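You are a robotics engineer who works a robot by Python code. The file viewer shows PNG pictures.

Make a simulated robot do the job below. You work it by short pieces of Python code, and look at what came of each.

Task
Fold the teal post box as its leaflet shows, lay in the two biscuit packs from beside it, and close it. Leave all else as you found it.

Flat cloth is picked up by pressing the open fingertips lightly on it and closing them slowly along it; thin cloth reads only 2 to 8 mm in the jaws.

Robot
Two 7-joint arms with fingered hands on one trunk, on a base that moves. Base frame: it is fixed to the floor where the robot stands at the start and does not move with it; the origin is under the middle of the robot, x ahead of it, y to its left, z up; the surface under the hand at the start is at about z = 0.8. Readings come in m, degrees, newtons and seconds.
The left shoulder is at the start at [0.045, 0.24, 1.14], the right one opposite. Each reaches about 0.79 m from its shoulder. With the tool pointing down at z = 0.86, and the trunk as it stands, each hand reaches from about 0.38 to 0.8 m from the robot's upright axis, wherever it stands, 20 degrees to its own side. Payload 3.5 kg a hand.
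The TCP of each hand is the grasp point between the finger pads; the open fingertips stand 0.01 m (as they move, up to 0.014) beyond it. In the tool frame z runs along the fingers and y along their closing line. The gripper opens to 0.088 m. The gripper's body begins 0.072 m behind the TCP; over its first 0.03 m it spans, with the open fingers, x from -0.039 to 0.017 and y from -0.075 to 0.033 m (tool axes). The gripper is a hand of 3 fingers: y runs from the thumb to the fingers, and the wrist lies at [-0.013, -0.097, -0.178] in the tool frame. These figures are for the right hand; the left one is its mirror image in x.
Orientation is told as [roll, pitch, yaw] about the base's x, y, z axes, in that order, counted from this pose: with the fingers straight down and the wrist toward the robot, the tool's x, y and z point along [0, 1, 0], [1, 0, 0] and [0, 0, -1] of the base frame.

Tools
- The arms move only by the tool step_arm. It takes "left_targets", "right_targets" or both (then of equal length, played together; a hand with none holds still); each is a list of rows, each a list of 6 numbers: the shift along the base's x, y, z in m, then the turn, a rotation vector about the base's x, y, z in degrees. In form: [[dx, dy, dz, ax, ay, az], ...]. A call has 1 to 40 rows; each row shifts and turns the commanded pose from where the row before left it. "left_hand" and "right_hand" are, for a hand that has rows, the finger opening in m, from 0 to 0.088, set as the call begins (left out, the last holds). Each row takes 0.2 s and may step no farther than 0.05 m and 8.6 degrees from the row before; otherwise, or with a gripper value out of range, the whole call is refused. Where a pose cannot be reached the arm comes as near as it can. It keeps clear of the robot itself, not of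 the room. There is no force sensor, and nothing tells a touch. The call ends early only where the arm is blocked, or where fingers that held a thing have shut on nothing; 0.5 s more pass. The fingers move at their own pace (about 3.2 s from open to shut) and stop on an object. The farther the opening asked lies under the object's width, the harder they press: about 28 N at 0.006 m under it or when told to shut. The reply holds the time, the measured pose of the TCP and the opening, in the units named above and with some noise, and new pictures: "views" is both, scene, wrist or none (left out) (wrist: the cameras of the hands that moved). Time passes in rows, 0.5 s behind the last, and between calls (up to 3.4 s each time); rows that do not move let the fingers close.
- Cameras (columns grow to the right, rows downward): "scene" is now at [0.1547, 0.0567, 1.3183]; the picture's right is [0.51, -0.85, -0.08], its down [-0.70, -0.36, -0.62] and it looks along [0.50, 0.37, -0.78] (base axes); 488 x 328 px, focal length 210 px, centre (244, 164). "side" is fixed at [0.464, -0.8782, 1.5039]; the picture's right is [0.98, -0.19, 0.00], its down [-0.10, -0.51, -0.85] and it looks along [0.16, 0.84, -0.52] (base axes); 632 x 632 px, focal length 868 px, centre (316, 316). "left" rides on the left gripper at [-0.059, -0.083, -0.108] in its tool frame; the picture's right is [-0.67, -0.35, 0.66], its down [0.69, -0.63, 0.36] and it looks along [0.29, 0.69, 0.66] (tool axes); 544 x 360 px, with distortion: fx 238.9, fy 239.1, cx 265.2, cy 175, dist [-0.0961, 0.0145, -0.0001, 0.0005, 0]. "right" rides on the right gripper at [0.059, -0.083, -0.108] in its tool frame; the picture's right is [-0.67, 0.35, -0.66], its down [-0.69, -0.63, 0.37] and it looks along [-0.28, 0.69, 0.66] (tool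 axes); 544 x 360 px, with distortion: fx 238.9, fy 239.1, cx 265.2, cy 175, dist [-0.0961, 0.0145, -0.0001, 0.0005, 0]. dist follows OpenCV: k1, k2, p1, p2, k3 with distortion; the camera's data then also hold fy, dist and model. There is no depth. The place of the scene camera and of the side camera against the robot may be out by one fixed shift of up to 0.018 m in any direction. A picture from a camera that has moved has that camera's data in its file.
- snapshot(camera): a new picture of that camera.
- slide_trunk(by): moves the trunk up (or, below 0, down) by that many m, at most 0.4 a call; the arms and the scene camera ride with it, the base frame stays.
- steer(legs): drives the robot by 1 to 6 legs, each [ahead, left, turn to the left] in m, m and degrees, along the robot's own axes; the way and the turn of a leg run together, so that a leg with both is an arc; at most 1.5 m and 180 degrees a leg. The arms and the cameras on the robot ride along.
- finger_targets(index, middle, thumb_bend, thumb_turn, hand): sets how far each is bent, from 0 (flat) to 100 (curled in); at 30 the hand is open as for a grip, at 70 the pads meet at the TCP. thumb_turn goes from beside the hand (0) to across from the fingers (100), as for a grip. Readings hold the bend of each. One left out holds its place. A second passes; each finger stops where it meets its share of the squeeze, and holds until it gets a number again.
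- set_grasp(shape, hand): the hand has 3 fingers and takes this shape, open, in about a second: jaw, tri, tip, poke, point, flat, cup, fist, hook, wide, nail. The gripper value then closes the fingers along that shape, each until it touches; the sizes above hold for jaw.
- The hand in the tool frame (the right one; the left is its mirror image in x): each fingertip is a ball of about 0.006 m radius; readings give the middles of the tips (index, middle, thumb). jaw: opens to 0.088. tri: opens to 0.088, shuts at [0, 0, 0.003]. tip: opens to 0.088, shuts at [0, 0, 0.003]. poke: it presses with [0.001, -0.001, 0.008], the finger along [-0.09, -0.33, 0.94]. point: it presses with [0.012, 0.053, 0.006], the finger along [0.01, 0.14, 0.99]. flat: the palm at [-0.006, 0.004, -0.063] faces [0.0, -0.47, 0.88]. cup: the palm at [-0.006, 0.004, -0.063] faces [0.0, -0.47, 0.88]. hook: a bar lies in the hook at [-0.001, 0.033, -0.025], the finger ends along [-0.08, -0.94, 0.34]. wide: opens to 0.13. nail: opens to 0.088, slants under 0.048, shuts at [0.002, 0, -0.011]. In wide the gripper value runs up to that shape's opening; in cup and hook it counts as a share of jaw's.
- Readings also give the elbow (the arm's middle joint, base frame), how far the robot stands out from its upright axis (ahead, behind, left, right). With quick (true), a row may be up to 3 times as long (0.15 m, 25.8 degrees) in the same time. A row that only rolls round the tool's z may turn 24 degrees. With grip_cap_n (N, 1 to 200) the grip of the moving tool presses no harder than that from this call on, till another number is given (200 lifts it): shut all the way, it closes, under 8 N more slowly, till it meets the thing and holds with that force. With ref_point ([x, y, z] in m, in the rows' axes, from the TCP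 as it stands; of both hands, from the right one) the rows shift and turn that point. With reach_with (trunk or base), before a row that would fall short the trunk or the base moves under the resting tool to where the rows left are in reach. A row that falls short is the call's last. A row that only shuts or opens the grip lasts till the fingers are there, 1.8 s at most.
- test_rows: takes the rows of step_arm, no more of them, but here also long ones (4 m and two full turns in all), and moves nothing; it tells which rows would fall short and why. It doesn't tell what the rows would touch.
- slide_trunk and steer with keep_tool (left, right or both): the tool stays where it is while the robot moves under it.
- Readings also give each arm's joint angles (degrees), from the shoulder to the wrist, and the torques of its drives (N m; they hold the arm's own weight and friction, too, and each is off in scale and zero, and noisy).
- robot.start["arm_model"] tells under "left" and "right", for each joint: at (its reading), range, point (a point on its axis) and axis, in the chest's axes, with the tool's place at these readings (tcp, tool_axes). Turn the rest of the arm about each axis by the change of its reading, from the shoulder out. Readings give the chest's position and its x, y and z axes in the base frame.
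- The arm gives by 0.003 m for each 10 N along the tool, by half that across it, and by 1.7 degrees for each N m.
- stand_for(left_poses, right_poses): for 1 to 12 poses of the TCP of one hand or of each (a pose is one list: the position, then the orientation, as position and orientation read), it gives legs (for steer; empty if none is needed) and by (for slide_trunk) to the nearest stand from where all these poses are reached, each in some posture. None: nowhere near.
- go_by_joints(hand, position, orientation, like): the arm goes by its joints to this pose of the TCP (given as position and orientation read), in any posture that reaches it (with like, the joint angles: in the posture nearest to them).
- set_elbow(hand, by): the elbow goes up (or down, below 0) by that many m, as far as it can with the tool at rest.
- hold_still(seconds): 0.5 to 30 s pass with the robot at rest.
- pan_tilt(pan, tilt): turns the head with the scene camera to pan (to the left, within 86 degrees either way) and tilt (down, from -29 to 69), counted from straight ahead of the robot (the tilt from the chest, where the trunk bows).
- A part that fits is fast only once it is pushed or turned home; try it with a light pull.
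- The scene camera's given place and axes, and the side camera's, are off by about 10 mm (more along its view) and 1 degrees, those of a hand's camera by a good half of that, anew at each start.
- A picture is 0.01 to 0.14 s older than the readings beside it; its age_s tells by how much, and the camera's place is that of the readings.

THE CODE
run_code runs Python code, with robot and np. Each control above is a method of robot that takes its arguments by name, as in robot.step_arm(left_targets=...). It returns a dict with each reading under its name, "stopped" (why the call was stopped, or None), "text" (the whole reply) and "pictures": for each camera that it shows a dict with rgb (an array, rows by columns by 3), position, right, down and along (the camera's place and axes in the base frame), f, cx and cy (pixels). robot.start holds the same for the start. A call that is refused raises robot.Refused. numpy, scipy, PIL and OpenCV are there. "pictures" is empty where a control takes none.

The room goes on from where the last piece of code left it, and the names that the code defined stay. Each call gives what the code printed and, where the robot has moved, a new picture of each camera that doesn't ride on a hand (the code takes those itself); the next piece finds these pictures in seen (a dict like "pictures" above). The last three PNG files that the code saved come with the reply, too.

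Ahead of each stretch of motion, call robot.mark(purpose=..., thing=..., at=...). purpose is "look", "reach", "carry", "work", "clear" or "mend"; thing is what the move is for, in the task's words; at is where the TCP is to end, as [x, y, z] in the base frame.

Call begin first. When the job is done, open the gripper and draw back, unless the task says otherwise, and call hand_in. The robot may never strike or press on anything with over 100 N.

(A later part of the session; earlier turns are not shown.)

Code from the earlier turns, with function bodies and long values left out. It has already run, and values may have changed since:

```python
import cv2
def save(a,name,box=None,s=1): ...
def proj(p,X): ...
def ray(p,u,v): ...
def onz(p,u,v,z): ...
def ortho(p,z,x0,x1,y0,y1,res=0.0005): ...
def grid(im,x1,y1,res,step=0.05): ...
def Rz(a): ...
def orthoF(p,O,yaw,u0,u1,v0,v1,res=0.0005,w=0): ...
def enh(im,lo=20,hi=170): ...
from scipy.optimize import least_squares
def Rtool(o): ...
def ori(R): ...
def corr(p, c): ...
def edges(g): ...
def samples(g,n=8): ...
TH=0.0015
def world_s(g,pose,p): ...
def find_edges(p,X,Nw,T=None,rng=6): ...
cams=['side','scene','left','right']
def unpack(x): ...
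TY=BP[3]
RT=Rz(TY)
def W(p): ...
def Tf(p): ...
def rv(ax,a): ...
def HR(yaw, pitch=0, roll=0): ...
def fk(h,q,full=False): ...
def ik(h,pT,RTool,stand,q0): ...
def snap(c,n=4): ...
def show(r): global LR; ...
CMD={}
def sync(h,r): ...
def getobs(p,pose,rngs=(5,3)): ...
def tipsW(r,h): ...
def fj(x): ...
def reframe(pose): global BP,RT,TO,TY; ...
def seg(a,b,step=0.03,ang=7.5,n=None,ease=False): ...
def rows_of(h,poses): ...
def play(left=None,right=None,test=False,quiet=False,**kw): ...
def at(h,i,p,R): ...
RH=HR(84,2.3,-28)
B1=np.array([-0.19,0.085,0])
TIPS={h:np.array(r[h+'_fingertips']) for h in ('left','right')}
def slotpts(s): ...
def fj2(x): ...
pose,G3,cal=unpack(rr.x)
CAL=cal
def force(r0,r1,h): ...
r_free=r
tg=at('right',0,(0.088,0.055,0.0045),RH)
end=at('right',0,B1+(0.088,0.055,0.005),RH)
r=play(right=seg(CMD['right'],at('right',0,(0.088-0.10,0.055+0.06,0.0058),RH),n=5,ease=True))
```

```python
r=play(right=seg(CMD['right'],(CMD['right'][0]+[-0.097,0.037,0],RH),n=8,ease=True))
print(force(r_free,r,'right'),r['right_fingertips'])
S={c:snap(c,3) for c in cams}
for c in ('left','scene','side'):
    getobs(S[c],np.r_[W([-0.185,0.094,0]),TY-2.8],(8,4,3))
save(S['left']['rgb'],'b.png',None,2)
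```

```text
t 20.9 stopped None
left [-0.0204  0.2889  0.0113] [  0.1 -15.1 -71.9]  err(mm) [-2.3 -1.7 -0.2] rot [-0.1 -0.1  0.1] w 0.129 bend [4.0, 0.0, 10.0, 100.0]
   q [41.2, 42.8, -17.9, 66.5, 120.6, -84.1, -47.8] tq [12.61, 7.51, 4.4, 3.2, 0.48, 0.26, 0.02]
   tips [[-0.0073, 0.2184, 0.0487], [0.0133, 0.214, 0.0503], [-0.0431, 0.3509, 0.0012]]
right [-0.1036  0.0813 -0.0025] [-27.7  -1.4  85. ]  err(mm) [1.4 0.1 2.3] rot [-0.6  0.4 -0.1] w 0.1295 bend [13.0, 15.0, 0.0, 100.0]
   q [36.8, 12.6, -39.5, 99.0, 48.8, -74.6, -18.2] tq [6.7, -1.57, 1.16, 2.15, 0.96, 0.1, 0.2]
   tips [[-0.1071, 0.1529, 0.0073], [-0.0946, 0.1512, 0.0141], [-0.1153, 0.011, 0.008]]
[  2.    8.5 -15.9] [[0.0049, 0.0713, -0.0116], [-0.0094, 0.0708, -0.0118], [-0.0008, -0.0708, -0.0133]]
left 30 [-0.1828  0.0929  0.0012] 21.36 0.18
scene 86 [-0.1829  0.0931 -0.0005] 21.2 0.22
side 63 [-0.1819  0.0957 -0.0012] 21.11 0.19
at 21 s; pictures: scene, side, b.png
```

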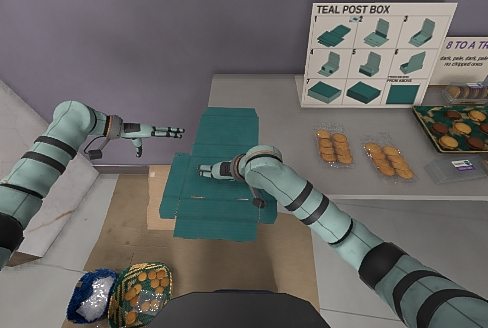

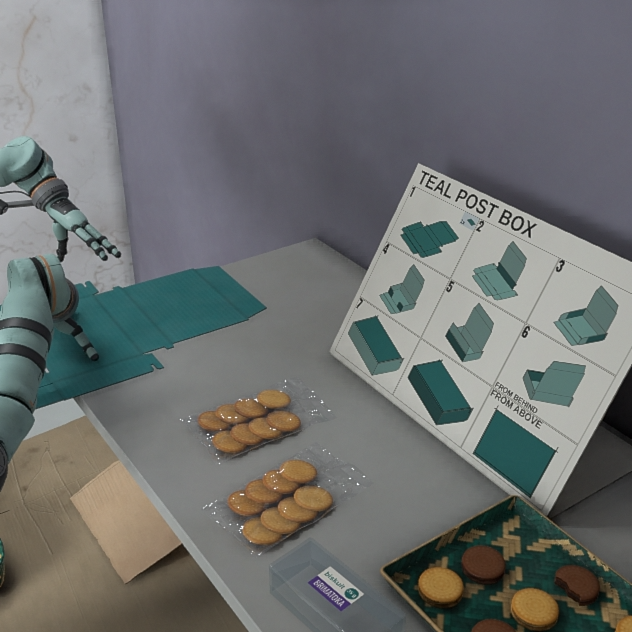

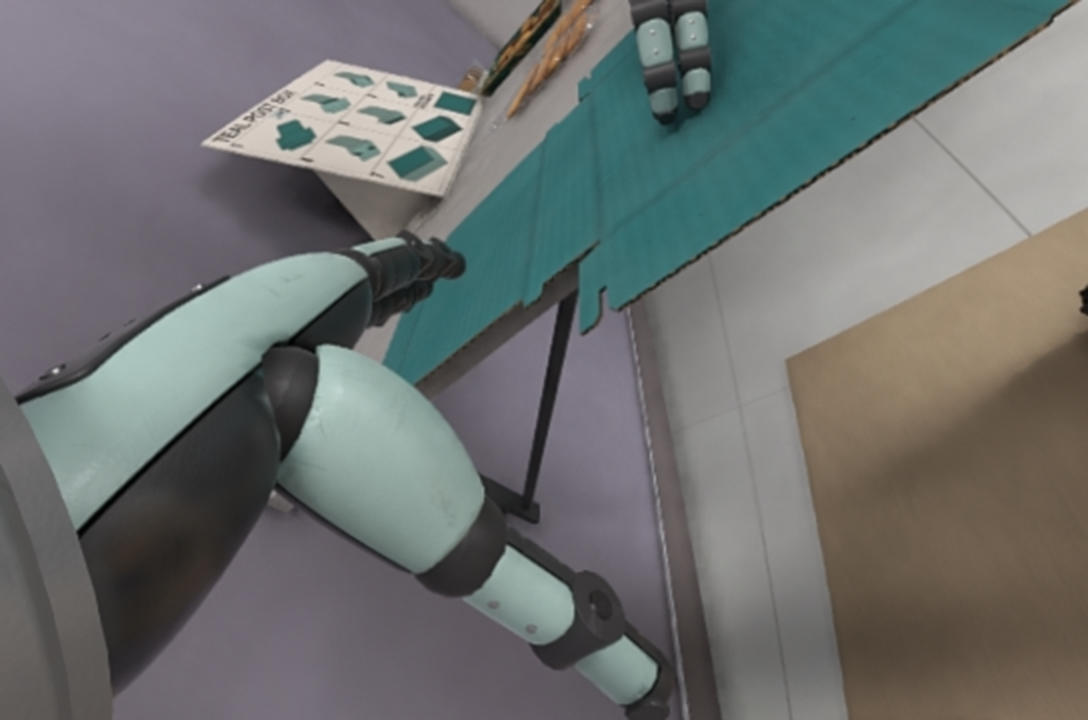

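```python
CMD['left']=(CMD['left'][0]+[-0.0024,-0.0018,-0.0001],CMD['left'][1])
BX=np.array([-0.1828,0.0935,0,-2.1])
def Bp(p): return BX[:3]+np.asarray(p,float)@Rz(BX[3]).T
def Bi(p): return (np.asarray(p,float)-BX[:3])@Rz(BX[3])
def BR(yaw,pitch=0,roll=0): return HR(yaw+BX[3],pitch,roll)
def path(start,wps,**k):
    out=[]; a=start
    for w in wps:
        kk=dict(k)
        if len(w)==3: kk['n']=w[2]
        out+=seg(a,w[:2],**kk); a=out[-1]
    return out
UB=0.1365
def backpose(th,rad=0.043):
    t=np.radians(th); off=0.008
    v=np.interp(th,[25,60],[0.091,0.085]); yaw=np.interp(th,[10,80],[-72,-90])
    return at('left',0,Bp([UB+rad*np.cos(t)+off*np.sin(t),v,0.001+rad*np.sin(t)-off*np.cos(t)]),BR(yaw,15))
L0=BR(-72,15)
p1=path(CMD['left'],[at('left',0,Bp([0.179,0.128,0.02]),L0)+(2,),at('left',0,Bp([0.18,0.125,-0.006]),L0)+(2,),at('left',0,Bp([0.18,0.091,-0.021]),L0)+(4,)])
p2=seg(p1[-1],backpose(0),n=3)+[backpose(t) for t in np.arange(7.5,46,7.5)]
play(p1+p2+[backpose(t) for t in np.arange(50,125,10)],test=True)
robot.mark(purpose='reach',thing='back wall of the teal post box',at=W(p1[-1][0]).tolist())
r=play(p1)
robot.mark(purpose='work',thing='back wall of the teal post box',at=W(backpose(95)[0]).tolist())
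r=play(p2)
S={c:snap(c,3) for c in cams}
save(S['left']['rgb'],'b.png',None,2);save(S['right']['rgb'],'a.png',None,2)
```

```text
25 rows: every row is in reach
left fingertips at the last pose, as now bent (base frame): [[0.348, 0.381, 0.841], [0.369, 0.377, 0.842], [0.305, 0.51, 0.793]]
t 23.7 stopped None
left [-0.01    0.2489 -0.0569] [ -0.1 -15.3 -73.8]  err(mm) [0.1 0.  1.4] rot [-0.3  0.   0.2] w 0.129 bend [4.0, 0.0, 10.0, 100.0]
   q [44.6, 32.5, -19.3, 51.1, 116.1, -81.0, -60.3] tq [12.87, 6.47, 3.37, 3.63, 0.5, 0.25, 0.1]
   tips [[0.0008, 0.1781, -0.0192], [0.0212, 0.173, -0.0177], [-0.0305, 0.3116, -0.0672]]
right [-0.1039  0.0815 -0.0023] [-27.7  -1.4  85. ]  err(mm) [1.1 0.3 2.5] rot [-0.6  0.4 -0.1] w 0.1294 bend [13.0, 15.0, 0.0, 100.0]
   q [36.9, 12.5, -39.5, 99.0, 48.9, -74.7, -18.1] tq [6.12, -0.28, 1.98, 2.84, 0.86, 0.14, 0.22]
   tips [[-0.1073, 0.1532, 0.0075], [-0.0949, 0.1514, 0.0143], [-0.1156, 0.0112, 0.0082]]
t 26.0 stopped None
left [-0.0059  0.2492 -0.0101] [ -0.3 -15.2 -82.8]  err(mm) [0.4 2.7 1.5] rot [-0.2  0.3  0.2] w 0.1284 bend [3.0, 0.0, 10.0, 100.0]
   q [50.6, 34.2, -20.4, 49.4, 123.0, -93.5, -57.5] tq [14.71, 5.44, 3.31, 3.58, 0.76, 0.07, 0.03]
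   tips [[-0.0049, 0.1786, 0.026], [0.0131, 0.1693, 0.029], [-0.0164, 0.3144, -0.0203]]
right [-0.1041  0.0808 -0.0026] [-27.7  -1.5  85. ]  err(mm) [ 1.  -0.4  2.2] rot [-0.5  0.4 -0.1] w 0.1296 bend [13.0, 15.0, 0.0, 100.0]
   q [36.8, 12.5, -39.5, 99.1, 48.9, -74.6, -18.1] tq [7.19, -0.63, 2.28, 1.75, 0.39, -0.05, 0.16]
   tips [[-0.1088, 0.1524, 0.0073], [-0.095, 0.1507, 0.0141], [-0.1157, 0.0105, 0.0077]]
at 26 s; pictures: scene, side, b.png, a.png
```

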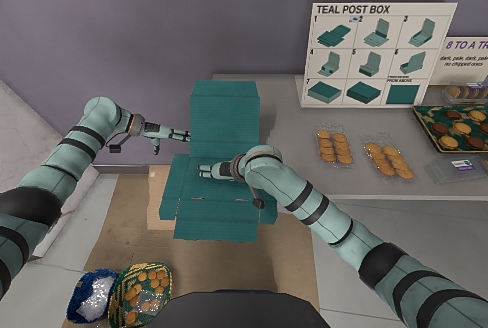

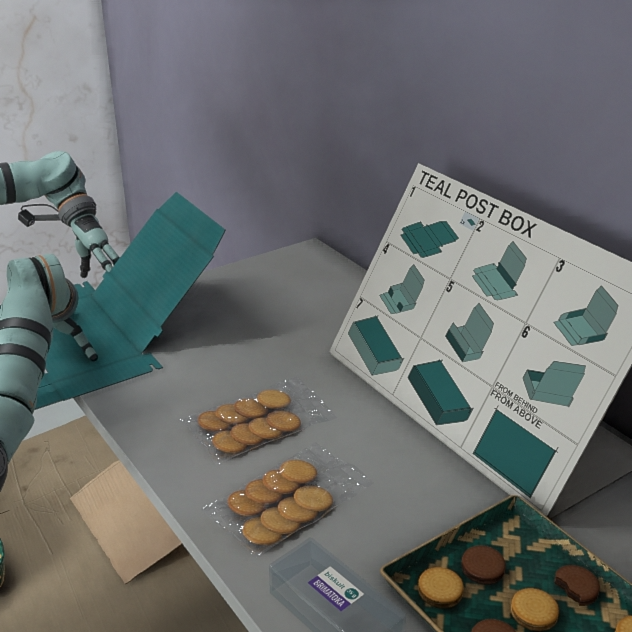

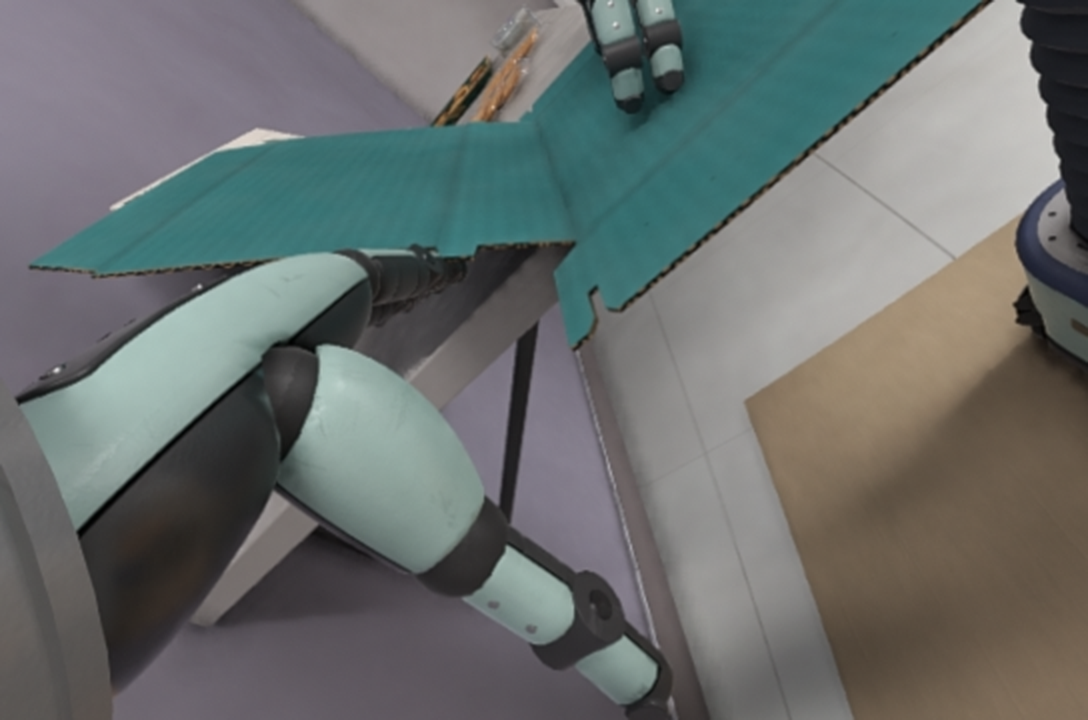

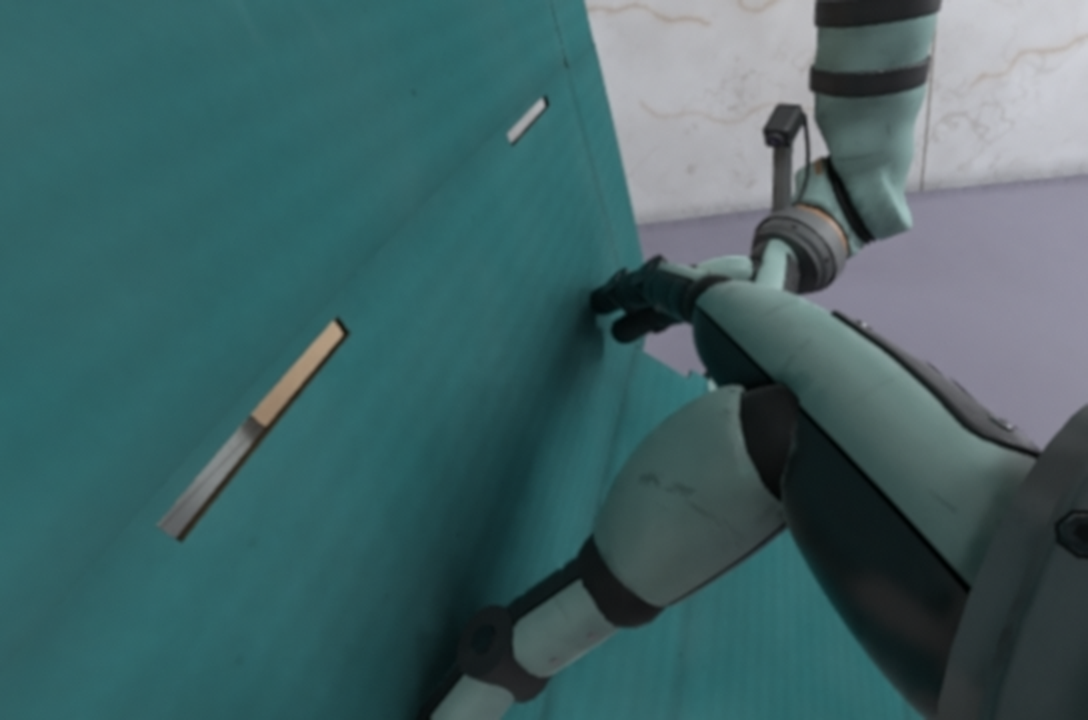

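```python
r=play([backpose(t) for t in np.arange(54,100,9)])
AN=['back','lid','flap','sL','sR','eL','eR','front','top','inner']
ANG=dict.fromkeys(AN,0.0)
VS=0.105; UL=0.1845; UF=0.3155; U0=-0.002; U1=-0.0518; U2=-0.0568
def hinge(M,p,ax,a):
    R=rv(ax,a); p=np.array([p[0],p[1],0.]); H=np.eye(4); H[:3,:3]=R; H[:3,3]=p-R@p; return M@H
def panels(bx,A):
    M=np.eye(4); M[:3,:3]=Rz(bx[3]); M[:3,3]=bx[:3]+[0,0,TH/2]
    if len(bx)>4: M[:3,:3]=M[:3,:3]@rv([1,0,0],bx[4])@rv([0,1,0],bx[5])
    sym=lambda l:l+[(a,-b) for a,b in l[::-1]]
    Mb=hinge(M,(UB,0),[0,-1,0],A['back']); Ml=hinge(Mb,(UL,0),[0,-1,0],A['lid']); Mf=hinge(Ml,(UF,0),[0,-1,0],A['flap'])
    M0=hinge(M,(U0,0),[0,1,0],A['front']); M1=hinge(M0,(U1,0),[0,1,0],A['top']); M2=hinge(M1,(U2,0),[0,1,0],A['inner'])
    Pn={'base':(M,sym([(U0,VS),(UB,VS)])),'back':(Mb,sym([(UB,.1025),(.1715,.1025),(.1715,.110),(UL,.110)])),
        'lid':(Ml,sym([(UL,.1007),(UF,.1007)])),'flap':(Mf,sym([(UF,.0965),(.3577,.0855)])),
        'front':(M0,sym([(U0,.1045),(U1,.1045)])),'top':(M1,sym([(U1,.102),(U2,.102)])),
        'inner':(M2,sym([(U2,.1017),(-.1034,.0997),(-.1034,.0745),(-.1055,.073),(-.1055,.042),(-.1034,.0405)]))}
    for s,k in ((1,'L'),(-1,'R')):
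        Ms=hinge(M,(0,s*VS),[s,0,0],A['s'+k]); Me=hinge(Ms,(0,0),[0,1,0],A['e'+k])
        Pn['s'+k]=(Ms,[(a,s*b) for a,b in [(0,VS),(0,.1533),(.133,.1533),(.1348,.149),(.1348,.136),(.1382,.136),(.1382,.149),(.14,.1533),(.148,.1533),(.148,.109),(UB,VS)]])
        Pn['e'+k]=(Me,[(a,s*b) for a,b in [(0,.107),(-.0595,.107),(-.0595,.142),(-.041,.152),(0,.152)]])
    return {k:(np.c_[np.array(l),np.zeros(len(l))]@m[:3,:3].T+m[:3,3],m[:3,2]) for k,(m,l) in Pn.items()}
P00=panels(np.zeros(4),ANG)
NS={k:[max(0,int(np.linalg.norm(v[0][(i+1)%len(v[0])]-v[0][i])/0.007)) for i in range(len(v[0]))] for k,v in P00.items()}
def msamples(bx,A):
    X=[];T=[];N=[]
    for k,(V,n) in panels(bx,A).items():
        for i,m in enumerate(NS[k]):
            if m==0: continue
            m=min(m,14); a,b=V[i],V[(i+1)%len(V)]; t=(np.arange(m)+0.5)/m
            X.append(a+t[:,None]*(b-a)); T.append(np.tile((b-a)/np.linalg.norm(b-a),(m,1))); N.append(np.tile(n,(m,1)))
    return W(np.vstack(X)),np.vstack(T)@RT.T,np.vstack(N)@RT.T
def cc(p): return corr(p,CAL[p['cam']])
def mmask(q,bx,A):
    h,w=q['rgb'].shape[:2]; m=np.zeros((h,w),np.uint8)
    for k,(V,n) in panels(bx,A).items():
        D=np.vstack([np.linspace(V[i],V[(i+1)%len(V)],12) for i in range(len(V))]); d=W(D)-q['position']
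        ok=(d@q['along'])/np.linalg.norm(d,axis=1)>0.3
        if ok.sum()>2: cv2.fillPoly(m,[((proj(q,W(D[ok]))-0.5)*16).astype(np.int32)],1,shift=4)
    return m
def isteal(c): return (c[...,1]>1.6*c[...,0])&(c[...,2]>1.5*c[...,0])&(c[...,1]>22)&(c[...,1]>0.85*c[...,2])
def sil_obs(q,bx,A,rng):
    X,T,Nn=msamples(bx,A); m=mmask(q,bx,A); im=q['f32']; h,w=m.shape
    a=proj(q,X); t=proj(q,X+T*0.001)-a; t/=np.linalg.norm(t,axis=1)[:,None]+1e-12; n=np.c_[t[:,1],-t[:,0]]
    half=np.abs(((proj(q,X+Nn*TH/2)-a)*n).sum(1)); s=np.arange(-rng-4,rng+4.01,0.25); out=[]
    for i in range(len(a)):
        if a[i].min()<rng+5 or a[i,0]>w-rng-5 or a[i,1]>h-rng-5: continue
        g=lambda k:m[int(a[i,1]+k*n[i,1]),int(a[i,0]+k*n[i,0])]
        if g(2.5)==g(-2.5): continue
        nn=n[i] if g(-2.5) else -n[i]
        pq=a[i]+s[:,None]*nn; pr=cv2.remap(im,(pq[:,0]-0.5).astype(np.float32)[None],(pq[:,1]-0.5).astype(np.float32)[None],cv2.INTER_LINEAR)[0]
        Y=pr@[0.7,0.25,0.05]; d=Y[4:]-Y[:-4]; d[:13]=0; d[-13:]=0; k=d.argmax()+2
        if k<15: continue
        ou=pr[k+10]
        if not(isteal(pr[max(0,k-22):k-5]).any() and ou[1]<1.12*ou[0] and ou[0]>62): continue
        mid=(Y[k-8:k].min()*0.5+Y[k-8]*0.5+Y[k+10])/2; j=k-6+np.argmax(Y[k-6:k+7]>mid)
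        if Y[j]<=Y[j-1]: continue
        ss=s[j-1]+0.25*np.clip((mid-Y[j-1])/(Y[j]-Y[j-1]),0,1)
        out.append((i,a[i]+(ss-half[i])*nn,nn))
    if not out: return np.zeros(0,int),np.zeros((0,2)),np.zeros((0,2))
    return [np.array(z) for z in zip(*out)]
def fit(S,use,free,posesd=(.002,.002,1.),rngs=(10,6,3,2),angsd=15,commit=True):
    global BX,ANG
    Q={c:cc(S[c]) for c in use}; nf=len(free)
    def un(x):
        bx=BX.copy(); bx[[0,1,3]]+=x[:3]; A=dict(ANG)
        for k,v in zip(free,x[3:]): A[k]+=v
        return bx,A,{c:corr(Q[c],x[3+nf+6*i:9+nf+6*i]) for i,c in enumerate(use)}
    sd=np.r_[posesd,[angsd]*nf,([.0007]*3+[.0012]*3)*len(use)]; x=np.zeros(len(sd))
    for rng in rngs:
        bx,A,Qc=un(x); ob={c:sil_obs(Qc[c],bx,A,rng) for c in use}
        def f(x):
            bx,A,Qc=un(x); X=msamples(bx,A)[0]
            e=np.concatenate([((proj(Qc[c],X[ob[c][0]])-ob[c][1])*ob[c][2]).sum(1) for c in use]); k=rng/5
            return np.r_[np.sign(e)*k*np.sqrt(np.log1p((e/k)**2))/0.5,x/sd]
        rr=least_squares(f,x,x_scale=sd,max_nfev=15); x=rr.x
    bx,A,_=un(x); s=np.sqrt(np.diag(np.linalg.inv(rr.jac.T@rr.jac)))
    print('n',{c:len(ob[c][0]) for c in use},'rms',np.std(rr.fun).round(2),'BX',bx.round(4),{k:'%.1f+-%.1f'%(A[k],e) for k,e in zip(free,s[3:])})
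    if commit: BX,ANG=bx,A
def over(p,s=2,box=None,lines=True):
    q=cc(p); im=cv2.resize(enh(p['rgb'],0,200),None,fx=s,fy=s,interpolation=cv2.INTER_CUBIC)
    if lines:
      for k,(V,n) in panels(BX,ANG).items():
        for i in range(len(V)):
            D=W(np.linspace(V[i],V[(i+1)%len(V)],max(2,int(np.linalg.norm(V[i]-V[(i+1)%len(V)])/0.003))))
            for u in proj(q,D)*s:
                if 0<u[0]<im.shape[1] and 0<u[1]<im.shape[0]: im[int(u[1]),int(u[0])]=(255,255,0)
    if box: im=im[int(box[1]*s):int(box[3]*s),int(box[0]*s):int(box[2]*s)]
    return im
def view(S,lines=True,name='a.png'):
    c0=W(Bp([0.06,0,0.05])); ims=[]
    for c,s,hw,hh in (('scene',4,102,68),('side',2,204,136)):
        u=proj(cc(S[c]),c0); h,w=S[c]['rgb'].shape[:2]; x=int(np.clip(u[0],hw,w-hw)); y=int(np.clip(u[1],hh,h-hh))
        ims.append(over(S[c],s,(x-hw,y-hh,x+hw,y+hh),lines))
    save(np.vstack([np.hstack(ims),np.hstack([over(S[c],1.5,None,lines) for c in ('left','right')])]),name)
def look(n=3):
    global S; S={c:snap(c,n) for c in cams}; return S
look(); ANG['back']=98
fit(S,['scene','side','left'],['back','lid','flap','front','sL']); view(S)
```

```text
t 27.7 stopped None
left [-0.031   0.245   0.0082] [ -0.2 -15.2 -92. ]  err(mm) [-0.9  0.8  0.8] rot [-0.2  0.2  0. ] w 0.1291 bend [3.0, 0.0, 10.0, 100.0]
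   q [50.1, 36.1, -21.2, 54.5, 128.9, -102.8, -55.1] tq [14.16, 5.79, 3.56, 2.93, 0.65, -0.04, -0.05]
   tips [[-0.041, 0.1746, 0.0452], [-0.0251, 0.1631, 0.0473], [-0.031, 0.3111, -0.002]]
right [-0.1044  0.0808 -0.0025] [-27.8  -1.3  84.9]  err(mm) [ 0.6 -0.4  2.3] rot [-0.7  0.3 -0.2] w 0.1294 bend [13.0, 15.0, 0.0, 100.0]
   q [36.8, 12.4, -39.6, 99.1, 48.7, -74.9, -17.8] tq [7.35, -0.28, 2.72, 2.11, 0.23, 0.03, 0.18]
   tips [[-0.108, 0.1516, 0.0078], [-0.0953, 0.1507, 0.014], [-0.1162, 0.0106, 0.0081]]
n {'scene': 134, 'side': 73, 'left': 84} rms 0.53 BX [-0.1873  0.0925  0.     -1.0165] {'back': '85.7+-0.3', 'lid': '0.0+-0.4', 'flap': '0.5+-0.6', 'front': '-0.6+-0.8', 'sL': '0.8+-0.6'}
at 28 s; pictures: scene, side, a.png
```

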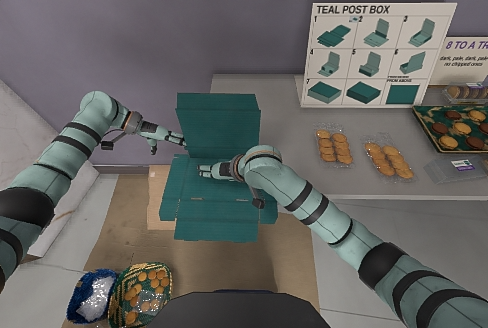

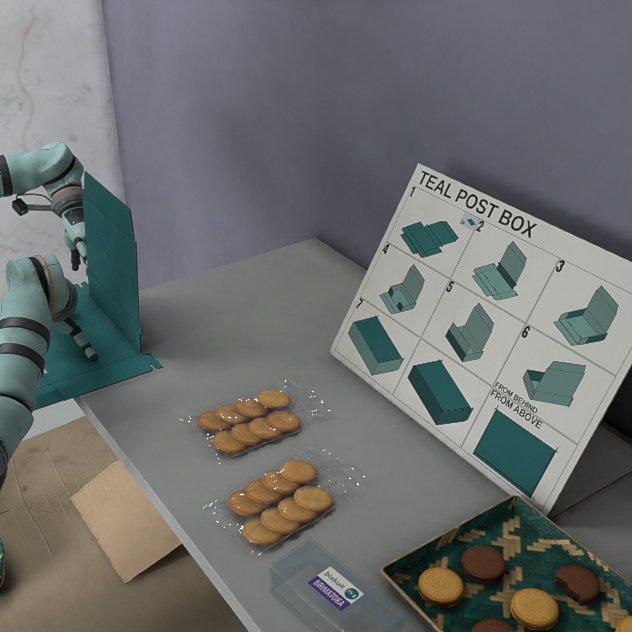

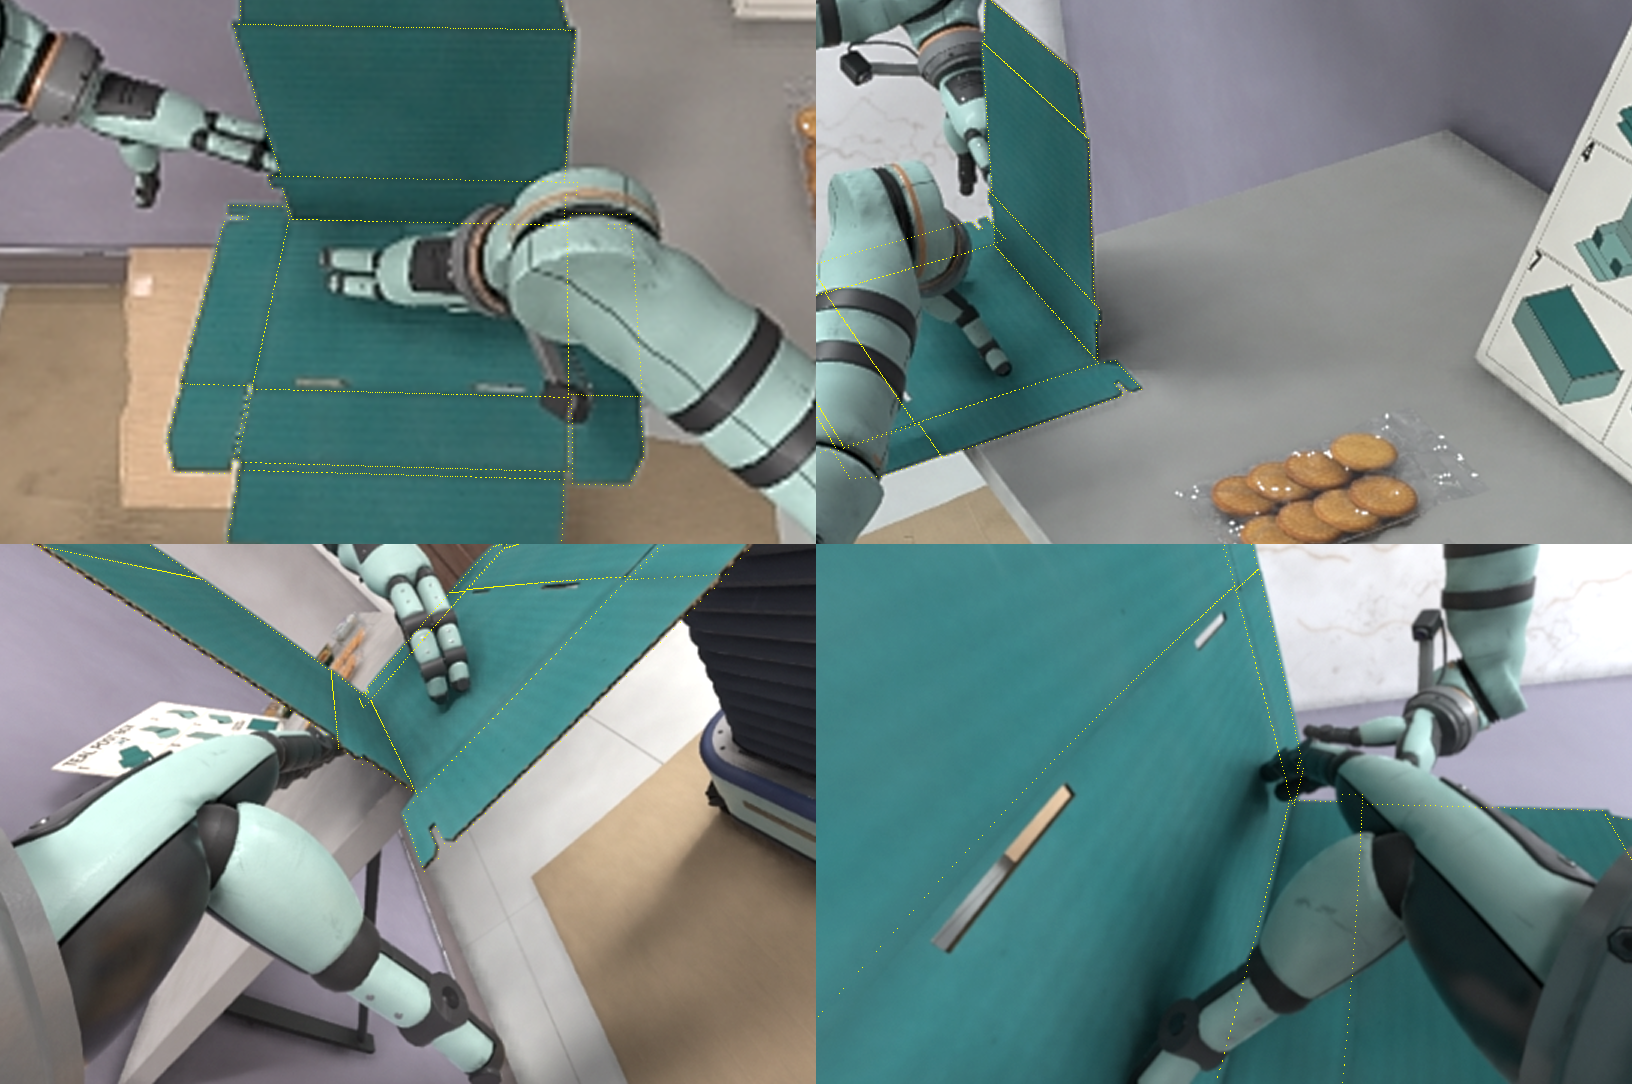

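```python
print(r['left_fingertips'])
iR=CMD['right'][0]+CMD['right'][1]@TIPS['right'][0]
RH2=HR(84,1.4,-28)
r=play([backpose(t) for t in (98,106,114,120)],[at('right',0,iR+[0,0,-0.002],RH2)])
look(); ANG['back']=108; fit(S,['scene','side','left'],['back','lid','flap'])
r=play([backpose(t) for t in (108,96,86,78)])
look(); ANG['back']=82; fit(S,['scene','side','left'],['back','lid','flap'],rngs=(14,10,6,3,2)); view(S); print(r['left_fingertips'])
```

```text
[[-0.0075, 0.0779, -0.0171], [0.0088, 0.089, -0.0163], [-0.0023, -0.0664, -0.0074]]
t 29.1 stopped None
left [-0.0508  0.246   0.0046] [ -0.2 -15.2 -90.8]  err(mm) [ 2.4 -0.3 -0.3] rot [-0.2  0.2  0.1] w 0.1293 bend [2.0, 0.0, 10.0, 100.0]
   q [44.4, 38.5, -20.5, 64.2, 128.1, -99.9, -51.9] tq [13.16, 6.5, 3.55, 3.11, 0.57, -0.07, -0.05]
   tips [[-0.0593, 0.1755, 0.0416], [-0.0432, 0.1643, 0.0437], [-0.0522, 0.3121, -0.0056]]
right [-0.1043  0.0811 -0.0031] [-28.2  -1.   84.7]  err(mm) [1.2 0.1 2.7] rot [-0.3 -0.2  0. ] w 0.1297 bend [13.0, 15.0, 0.0, 100.0]
   q [36.7, 12.3, -39.8, 99.2, 47.9, -75.0, -17.5] tq [6.38, -0.74, 2.51, 2.04, 0.23, -0.12, 0.11]
   tips [[-0.1088, 0.152, 0.0069], [-0.0951, 0.1511, 0.013], [-0.1175, 0.0109, 0.0077]]
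n {'scene': 110, 'side': 81, 'left': 81} rms 0.58 BX [-0.1864  0.0927  0.     -1.0131] {'back': '112.2+-0.3', 'lid': '-1.2+-0.4', 'flap': '0.7+-0.7'}
t 30.3 stopped None
left [-0.0216  0.2473  0.0041] [ -0.3 -15.2 -90.4]  err(mm) [0.1 1.1 0. ] rot [-0.2  0.3 -0. ] w 0.1293 bend [2.0, 0.0, 10.0, 100.0]
   q [51.2, 35.2, -20.9, 51.4, 127.7, -101.8, -56.3] tq [13.64, 6.65, 3.4, 3.65, 0.49, 0.2, 0.05]
   tips [[-0.0312, 0.1769, 0.0412], [-0.0133, 0.1656, 0.0432], [-0.0233, 0.3133, -0.0061]]
right [-0.1044  0.0812 -0.0029] [-28.1  -1.2  84.7]  err(mm) [1.1 0.1 2.9] rot [-0.  -0.1  0. ] w 0.1297 bend [13.0, 15.0, 0.0, 100.0]
   q [36.6, 12.3, -39.7, 99.3, 47.9, -74.9, -17.5] tq [6.63, -0.53, 2.18, 1.88, 0.29, -0.3, 0.07]
   tips [[-0.1081, 0.1517, 0.0075], [-0.0952, 0.1511, 0.0135], [-0.1176, 0.0109, 0.0077]]
n {'scene': 136, 'side': 78, 'left': 80} rms 0.46 BX [-0.1871  0.0929  0.     -0.928 ] {'back': '74.3+-0.4', 'lid': '0.2+-0.5', 'flap': '-0.9+-0.4'}
[[-0.0092, 0.0777, -0.0172], [0.0088, 0.089, -0.0163], [-0.0023, -0.0664, -0.0074]]
at 30 s; pictures: scene, side, a.png
```

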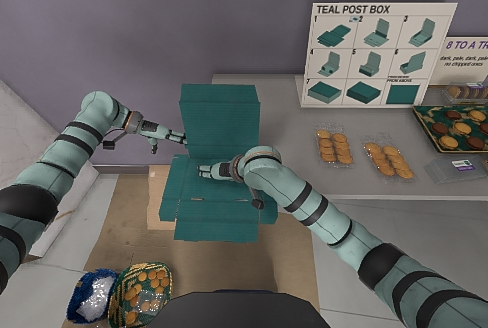

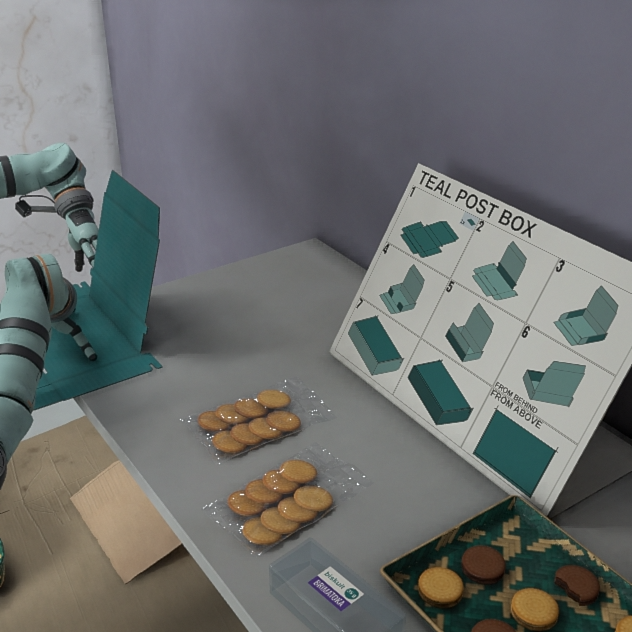

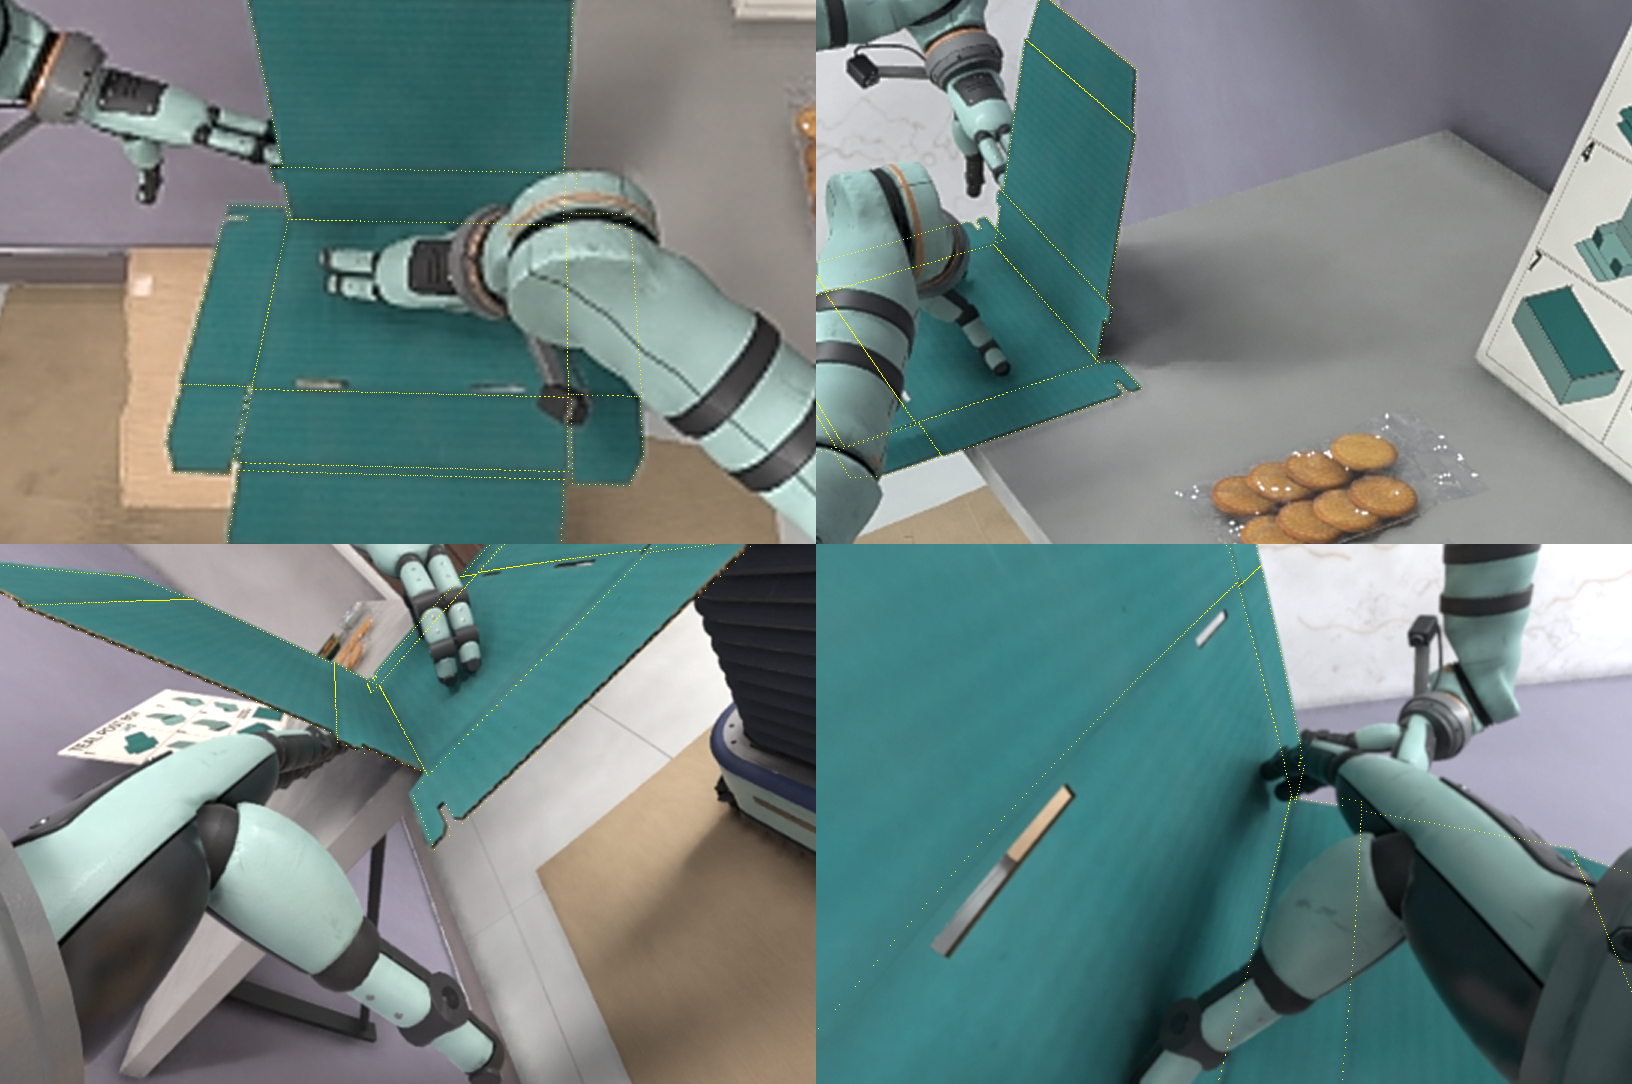

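```python
def atp(t,p,R): return (np.array(p,float)-R@np.array(t),R)
LC=BR(-78,45,-25)
TT=np.array([0,-0.007,0.003])
for nm,t in dict(index=(-0.005,0.049,0.002),middle=(0.009,0.05,0.003),pip=(-0.0065,0.051,-0.033),mcp=(-0.008,0.022,-0.063),tb=(0,-0.027,-0.075),wrist=(0.013,-0.097,-0.178),cam=(-0.059,-0.083,-0.108),flat=(-0.009,0.078,-0.017),topen=(0,-0.066,-0.007)).items():
    print(nm,(LC@(np.array(t)-TT)).round(4))
pre=atp(TT,Bp([0.134,0.172,-0.004]),LC)
mid=seg(CMD['left'],pre,n=2)[0]; mid=(mid[0]+[0.006,0.004,0.006],mid[1])
pl=path(CMD['left'],[mid+(3,),pre+(4,)])
for p,R in pl: print(Bi(p+R@TIPS['left'][0]).round(3),Bi(p+R@TIPS['left'][2]).round(3))
t=play(pl,test=True)
```

```text
index [ 0.0197 -0.0358  0.0386]
middle [ 0.0325 -0.0347  0.0327]
pip [ 0.0248 -0.011   0.063 ]
mcp [0.0157 0.0297 0.0643]
tb [0.0037 0.0713 0.0372]
wrist [0.0015 0.1955 0.0528]
cam [-0.0676  0.1215  0.0474]
flat [ 0.0316 -0.0406  0.0711]
topen [-0.0237  0.0451 -0.0314]
[0.158 0.092 0.05 ] [ 0.154  0.224 -0.01 ]
[0.162 0.1   0.058] [ 0.147  0.226 -0.014]
[0.166 0.109 0.065] [ 0.14   0.226 -0.017]
[0.166 0.114 0.066] [ 0.132  0.225 -0.022]
[0.166 0.12  0.067] [ 0.124  0.222 -0.026]
[0.166 0.126 0.068] [ 0.116  0.22  -0.031]
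[0.166 0.132 0.068] [ 0.107  0.217 -0.034]
7 rows: every row is in reach
left fingertips at the last pose, as now bent (base frame): [[0.365, 0.44, 0.866], [0.385, 0.444, 0.865], [0.278, 0.496, 0.764]]
at 30 s; pictures: scene, side
```

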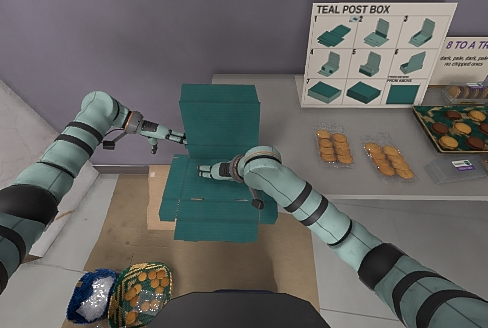

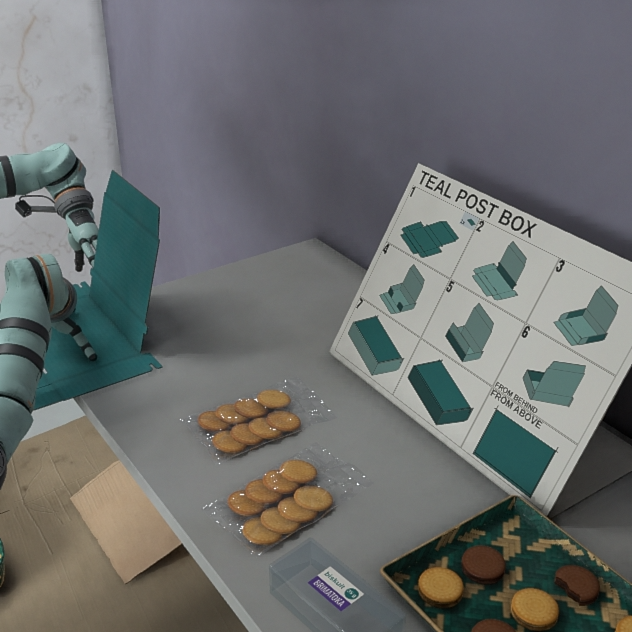

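```python
robot.mark(purpose='reach',thing='left side wall of the teal post box',at=W(pre[0]).tolist())
r=play(pl)
look(); fit(S,['scene','side','left'],['back','lid','flap'],rngs=(20,14,10,6,3,2))
r=robot.finger_targets(index=30,middle=30,thumb_bend=70,hand='left'); show(r); print(r['left_fingertips'])
look(); fit(S,['scene','side','left'],['back','lid','flap'],rngs=(10,6,3,2)); view(S)
```

```text
t 32.3 stopped None
left [-0.045   0.2618  0.0019] [-33.5 -39.8 -55.9]  err(mm) [ 1.8  1.3 -0.5] rot [0.  0.1 0. ] w 0.1292 bend [2.0, 0.0, 10.0, 100.0]
   q [47.8, 27.9, 3.7, 28.7, 143.7, -116.9, -43.7] tq [14.03, 6.59, 2.17, 3.6, 0.51, 0.13, 0.03]
   tips [[-0.017, 0.2237, 0.0666], [0.0051, 0.2194, 0.0646], [-0.0745, 0.3093, -0.0348]]
right [-0.1057  0.0809 -0.0017] [-28.   -1.3  84.7]  err(mm) [-0.1 -0.2  4.1] rot [0.1 0.  0. ] w 0.1289 bend [13.0, 15.0, 0.0, 100.0]
   q [36.6, 12.4, -39.7, 99.2, 47.9, -74.7, -17.7] tq [5.93, -0.51, 1.87, 1.48, 0.28, -0.23, 0.08]
   tips [[-0.1094, 0.1522, 0.0076], [-0.0964, 0.1507, 0.0148], [-0.1193, 0.0108, 0.008]]
n {'scene': 140, 'side': 84, 'left': 99} rms 0.59 BX [-0.187   0.0932  0.     -0.9746] {'back': '42.6+-0.4', 'lid': '0.4+-0.5', 'flap': '-0.8+-0.6'}
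t 33.6 stopped None
left [-0.0449  0.262   0.002 ] [-33.4 -39.9 -55.9]  err(mm) [ 1.9  1.5 -0.4] rot [-0.  -0.   0.1] w 0.0444 bend [32.0, 26.0, 72.0, 100.0]
   q [47.9, 27.9, 3.8, 28.7, 143.6, -116.8, -43.7] tq [13.58, 6.6, 1.81, 3.99, 0.58, 0.19, -0.01]
   tips [[-0.0287, 0.2279, 0.0344], [-0.014, 0.2253, 0.0306], [-0.0494, 0.2658, -0.0058]]
right [-0.1059  0.0812 -0.002 ] [-28.   -1.2  84.8]  err(mm) [-0.3  0.1  3.8] rot [-0.   0.   0.1] w 0.1294 bend [13.0, 15.0, 0.0, 100.0]
   q [36.6, 12.3, -39.8, 99.2, 47.9, -74.9, -17.5] tq [5.98, 0.25, 2.25, 1.22, 0.32, -0.21, 0.06]
   tips [[-0.1099, 0.1515, 0.0088], [-0.0967, 0.1511, 0.0143], [-0.1186, 0.0104, 0.0082]]
[[-0.0052, 0.0494, 0.0024], [0.009, 0.055, 0.0045], [0.0, -0.0094, 0.0029]]
n {'scene': 140, 'side': 83, 'left': 100} rms 0.6 BX [-0.1867  0.0933  0.     -0.989 ] {'back': '42.4+-0.5', 'lid': '0.8+-0.6', 'flap': '-1.4+-0.7'}
at 34 s; pictures: scene, side, a.png
```

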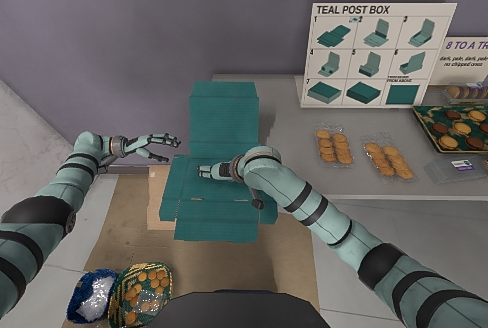

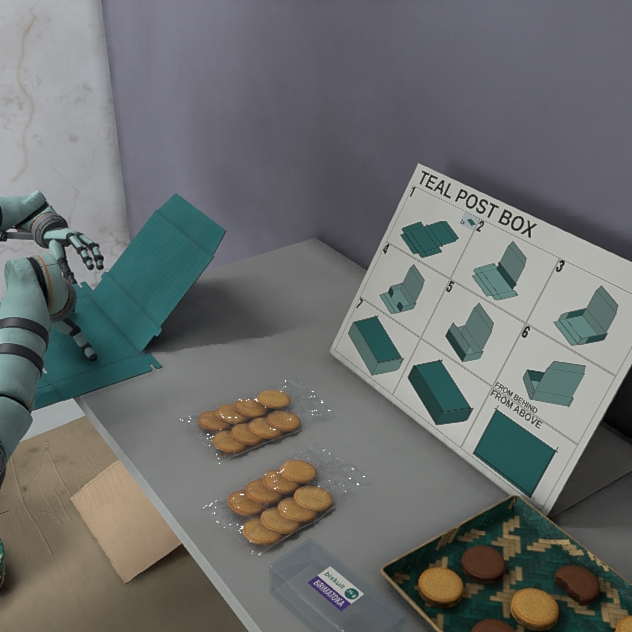

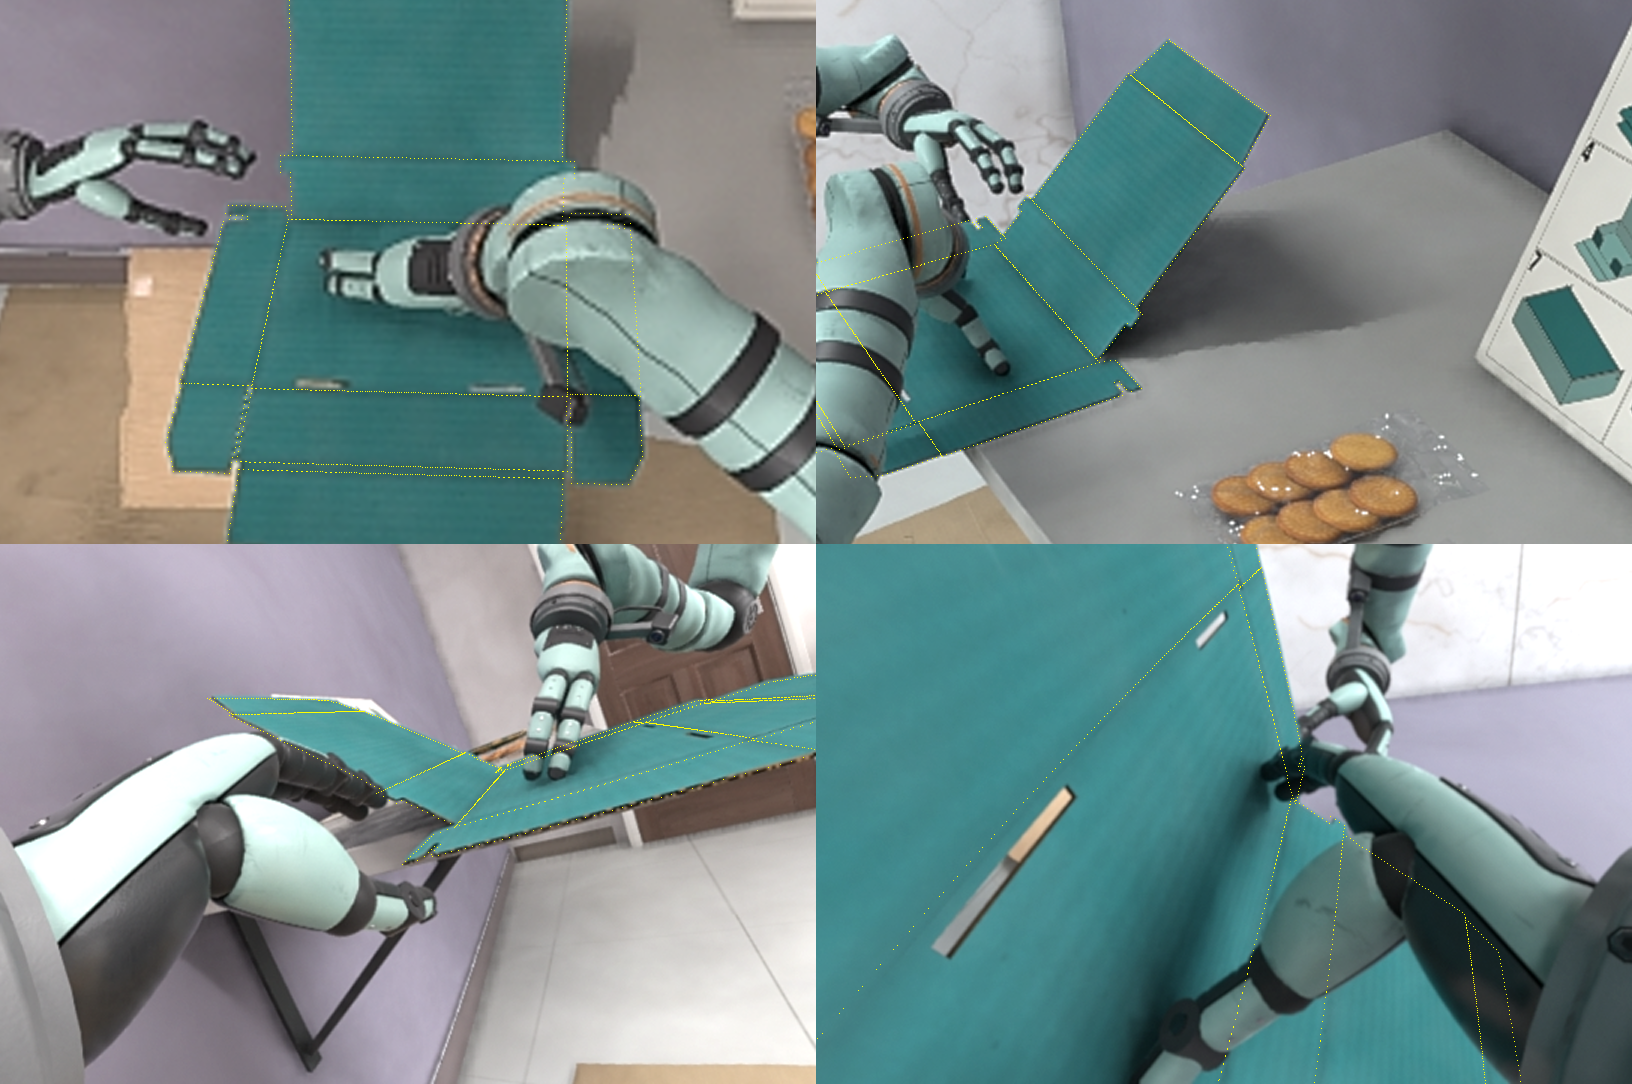

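```python
TIPS['left']=np.array(r['left_fingertips'])
LC=CMD['left'][1]
def th(u,v,z,n=None):
    w=at('left',2,Bp([u,v,z]),LC); return w+(n,) if n else w
pl=path(CMD['left'],[th(0.162,0.166,-0.024,3),th(0.166,0.15,-0.028,1),th(0.163,0.133,-0.028,2),th(0.138,0.130,-0.028,3),th(0.135,0.130,-0.018,1),th(0.135,0.130,0.0,2),th(0.132,0.128,0.018,3),th(0.125,0.122,0.028,3)])
t=play(pl,test=True)
if t['text'].startswith('every'):
    robot.mark(purpose='work',thing='left side wall of the teal post box',at=W(th(0.123,0.112,0.029)[0]).tolist())
    r=play(pl); print(r['left_fingertips'])
    look(); ANG['back']=86; ANG['sL']=68; fit(S,['scene','side','left','right'],['back','lid','flap','sL','eL'],rngs=(14,10,6,3,2)); view(S)
    save(over(S['left'],4,(150,60,400,280),False),'b.png')
```

```text
18 rows: left hand would fall short: row 1, 2, 3 (row 1: the arm is stretched; short by 0.004 m and 0.0 degrees; another posture of the arm reaches the last pose; with reach_with the robot looks for a place from which the rows are in reach)
left fingertips at the last pose, as now bent (base frame): [[0.364, 0.39, 0.867], [0.379, 0.393, 0.863], [0.33, 0.416, 0.825]]
at 34 s; pictures: scene, side
```

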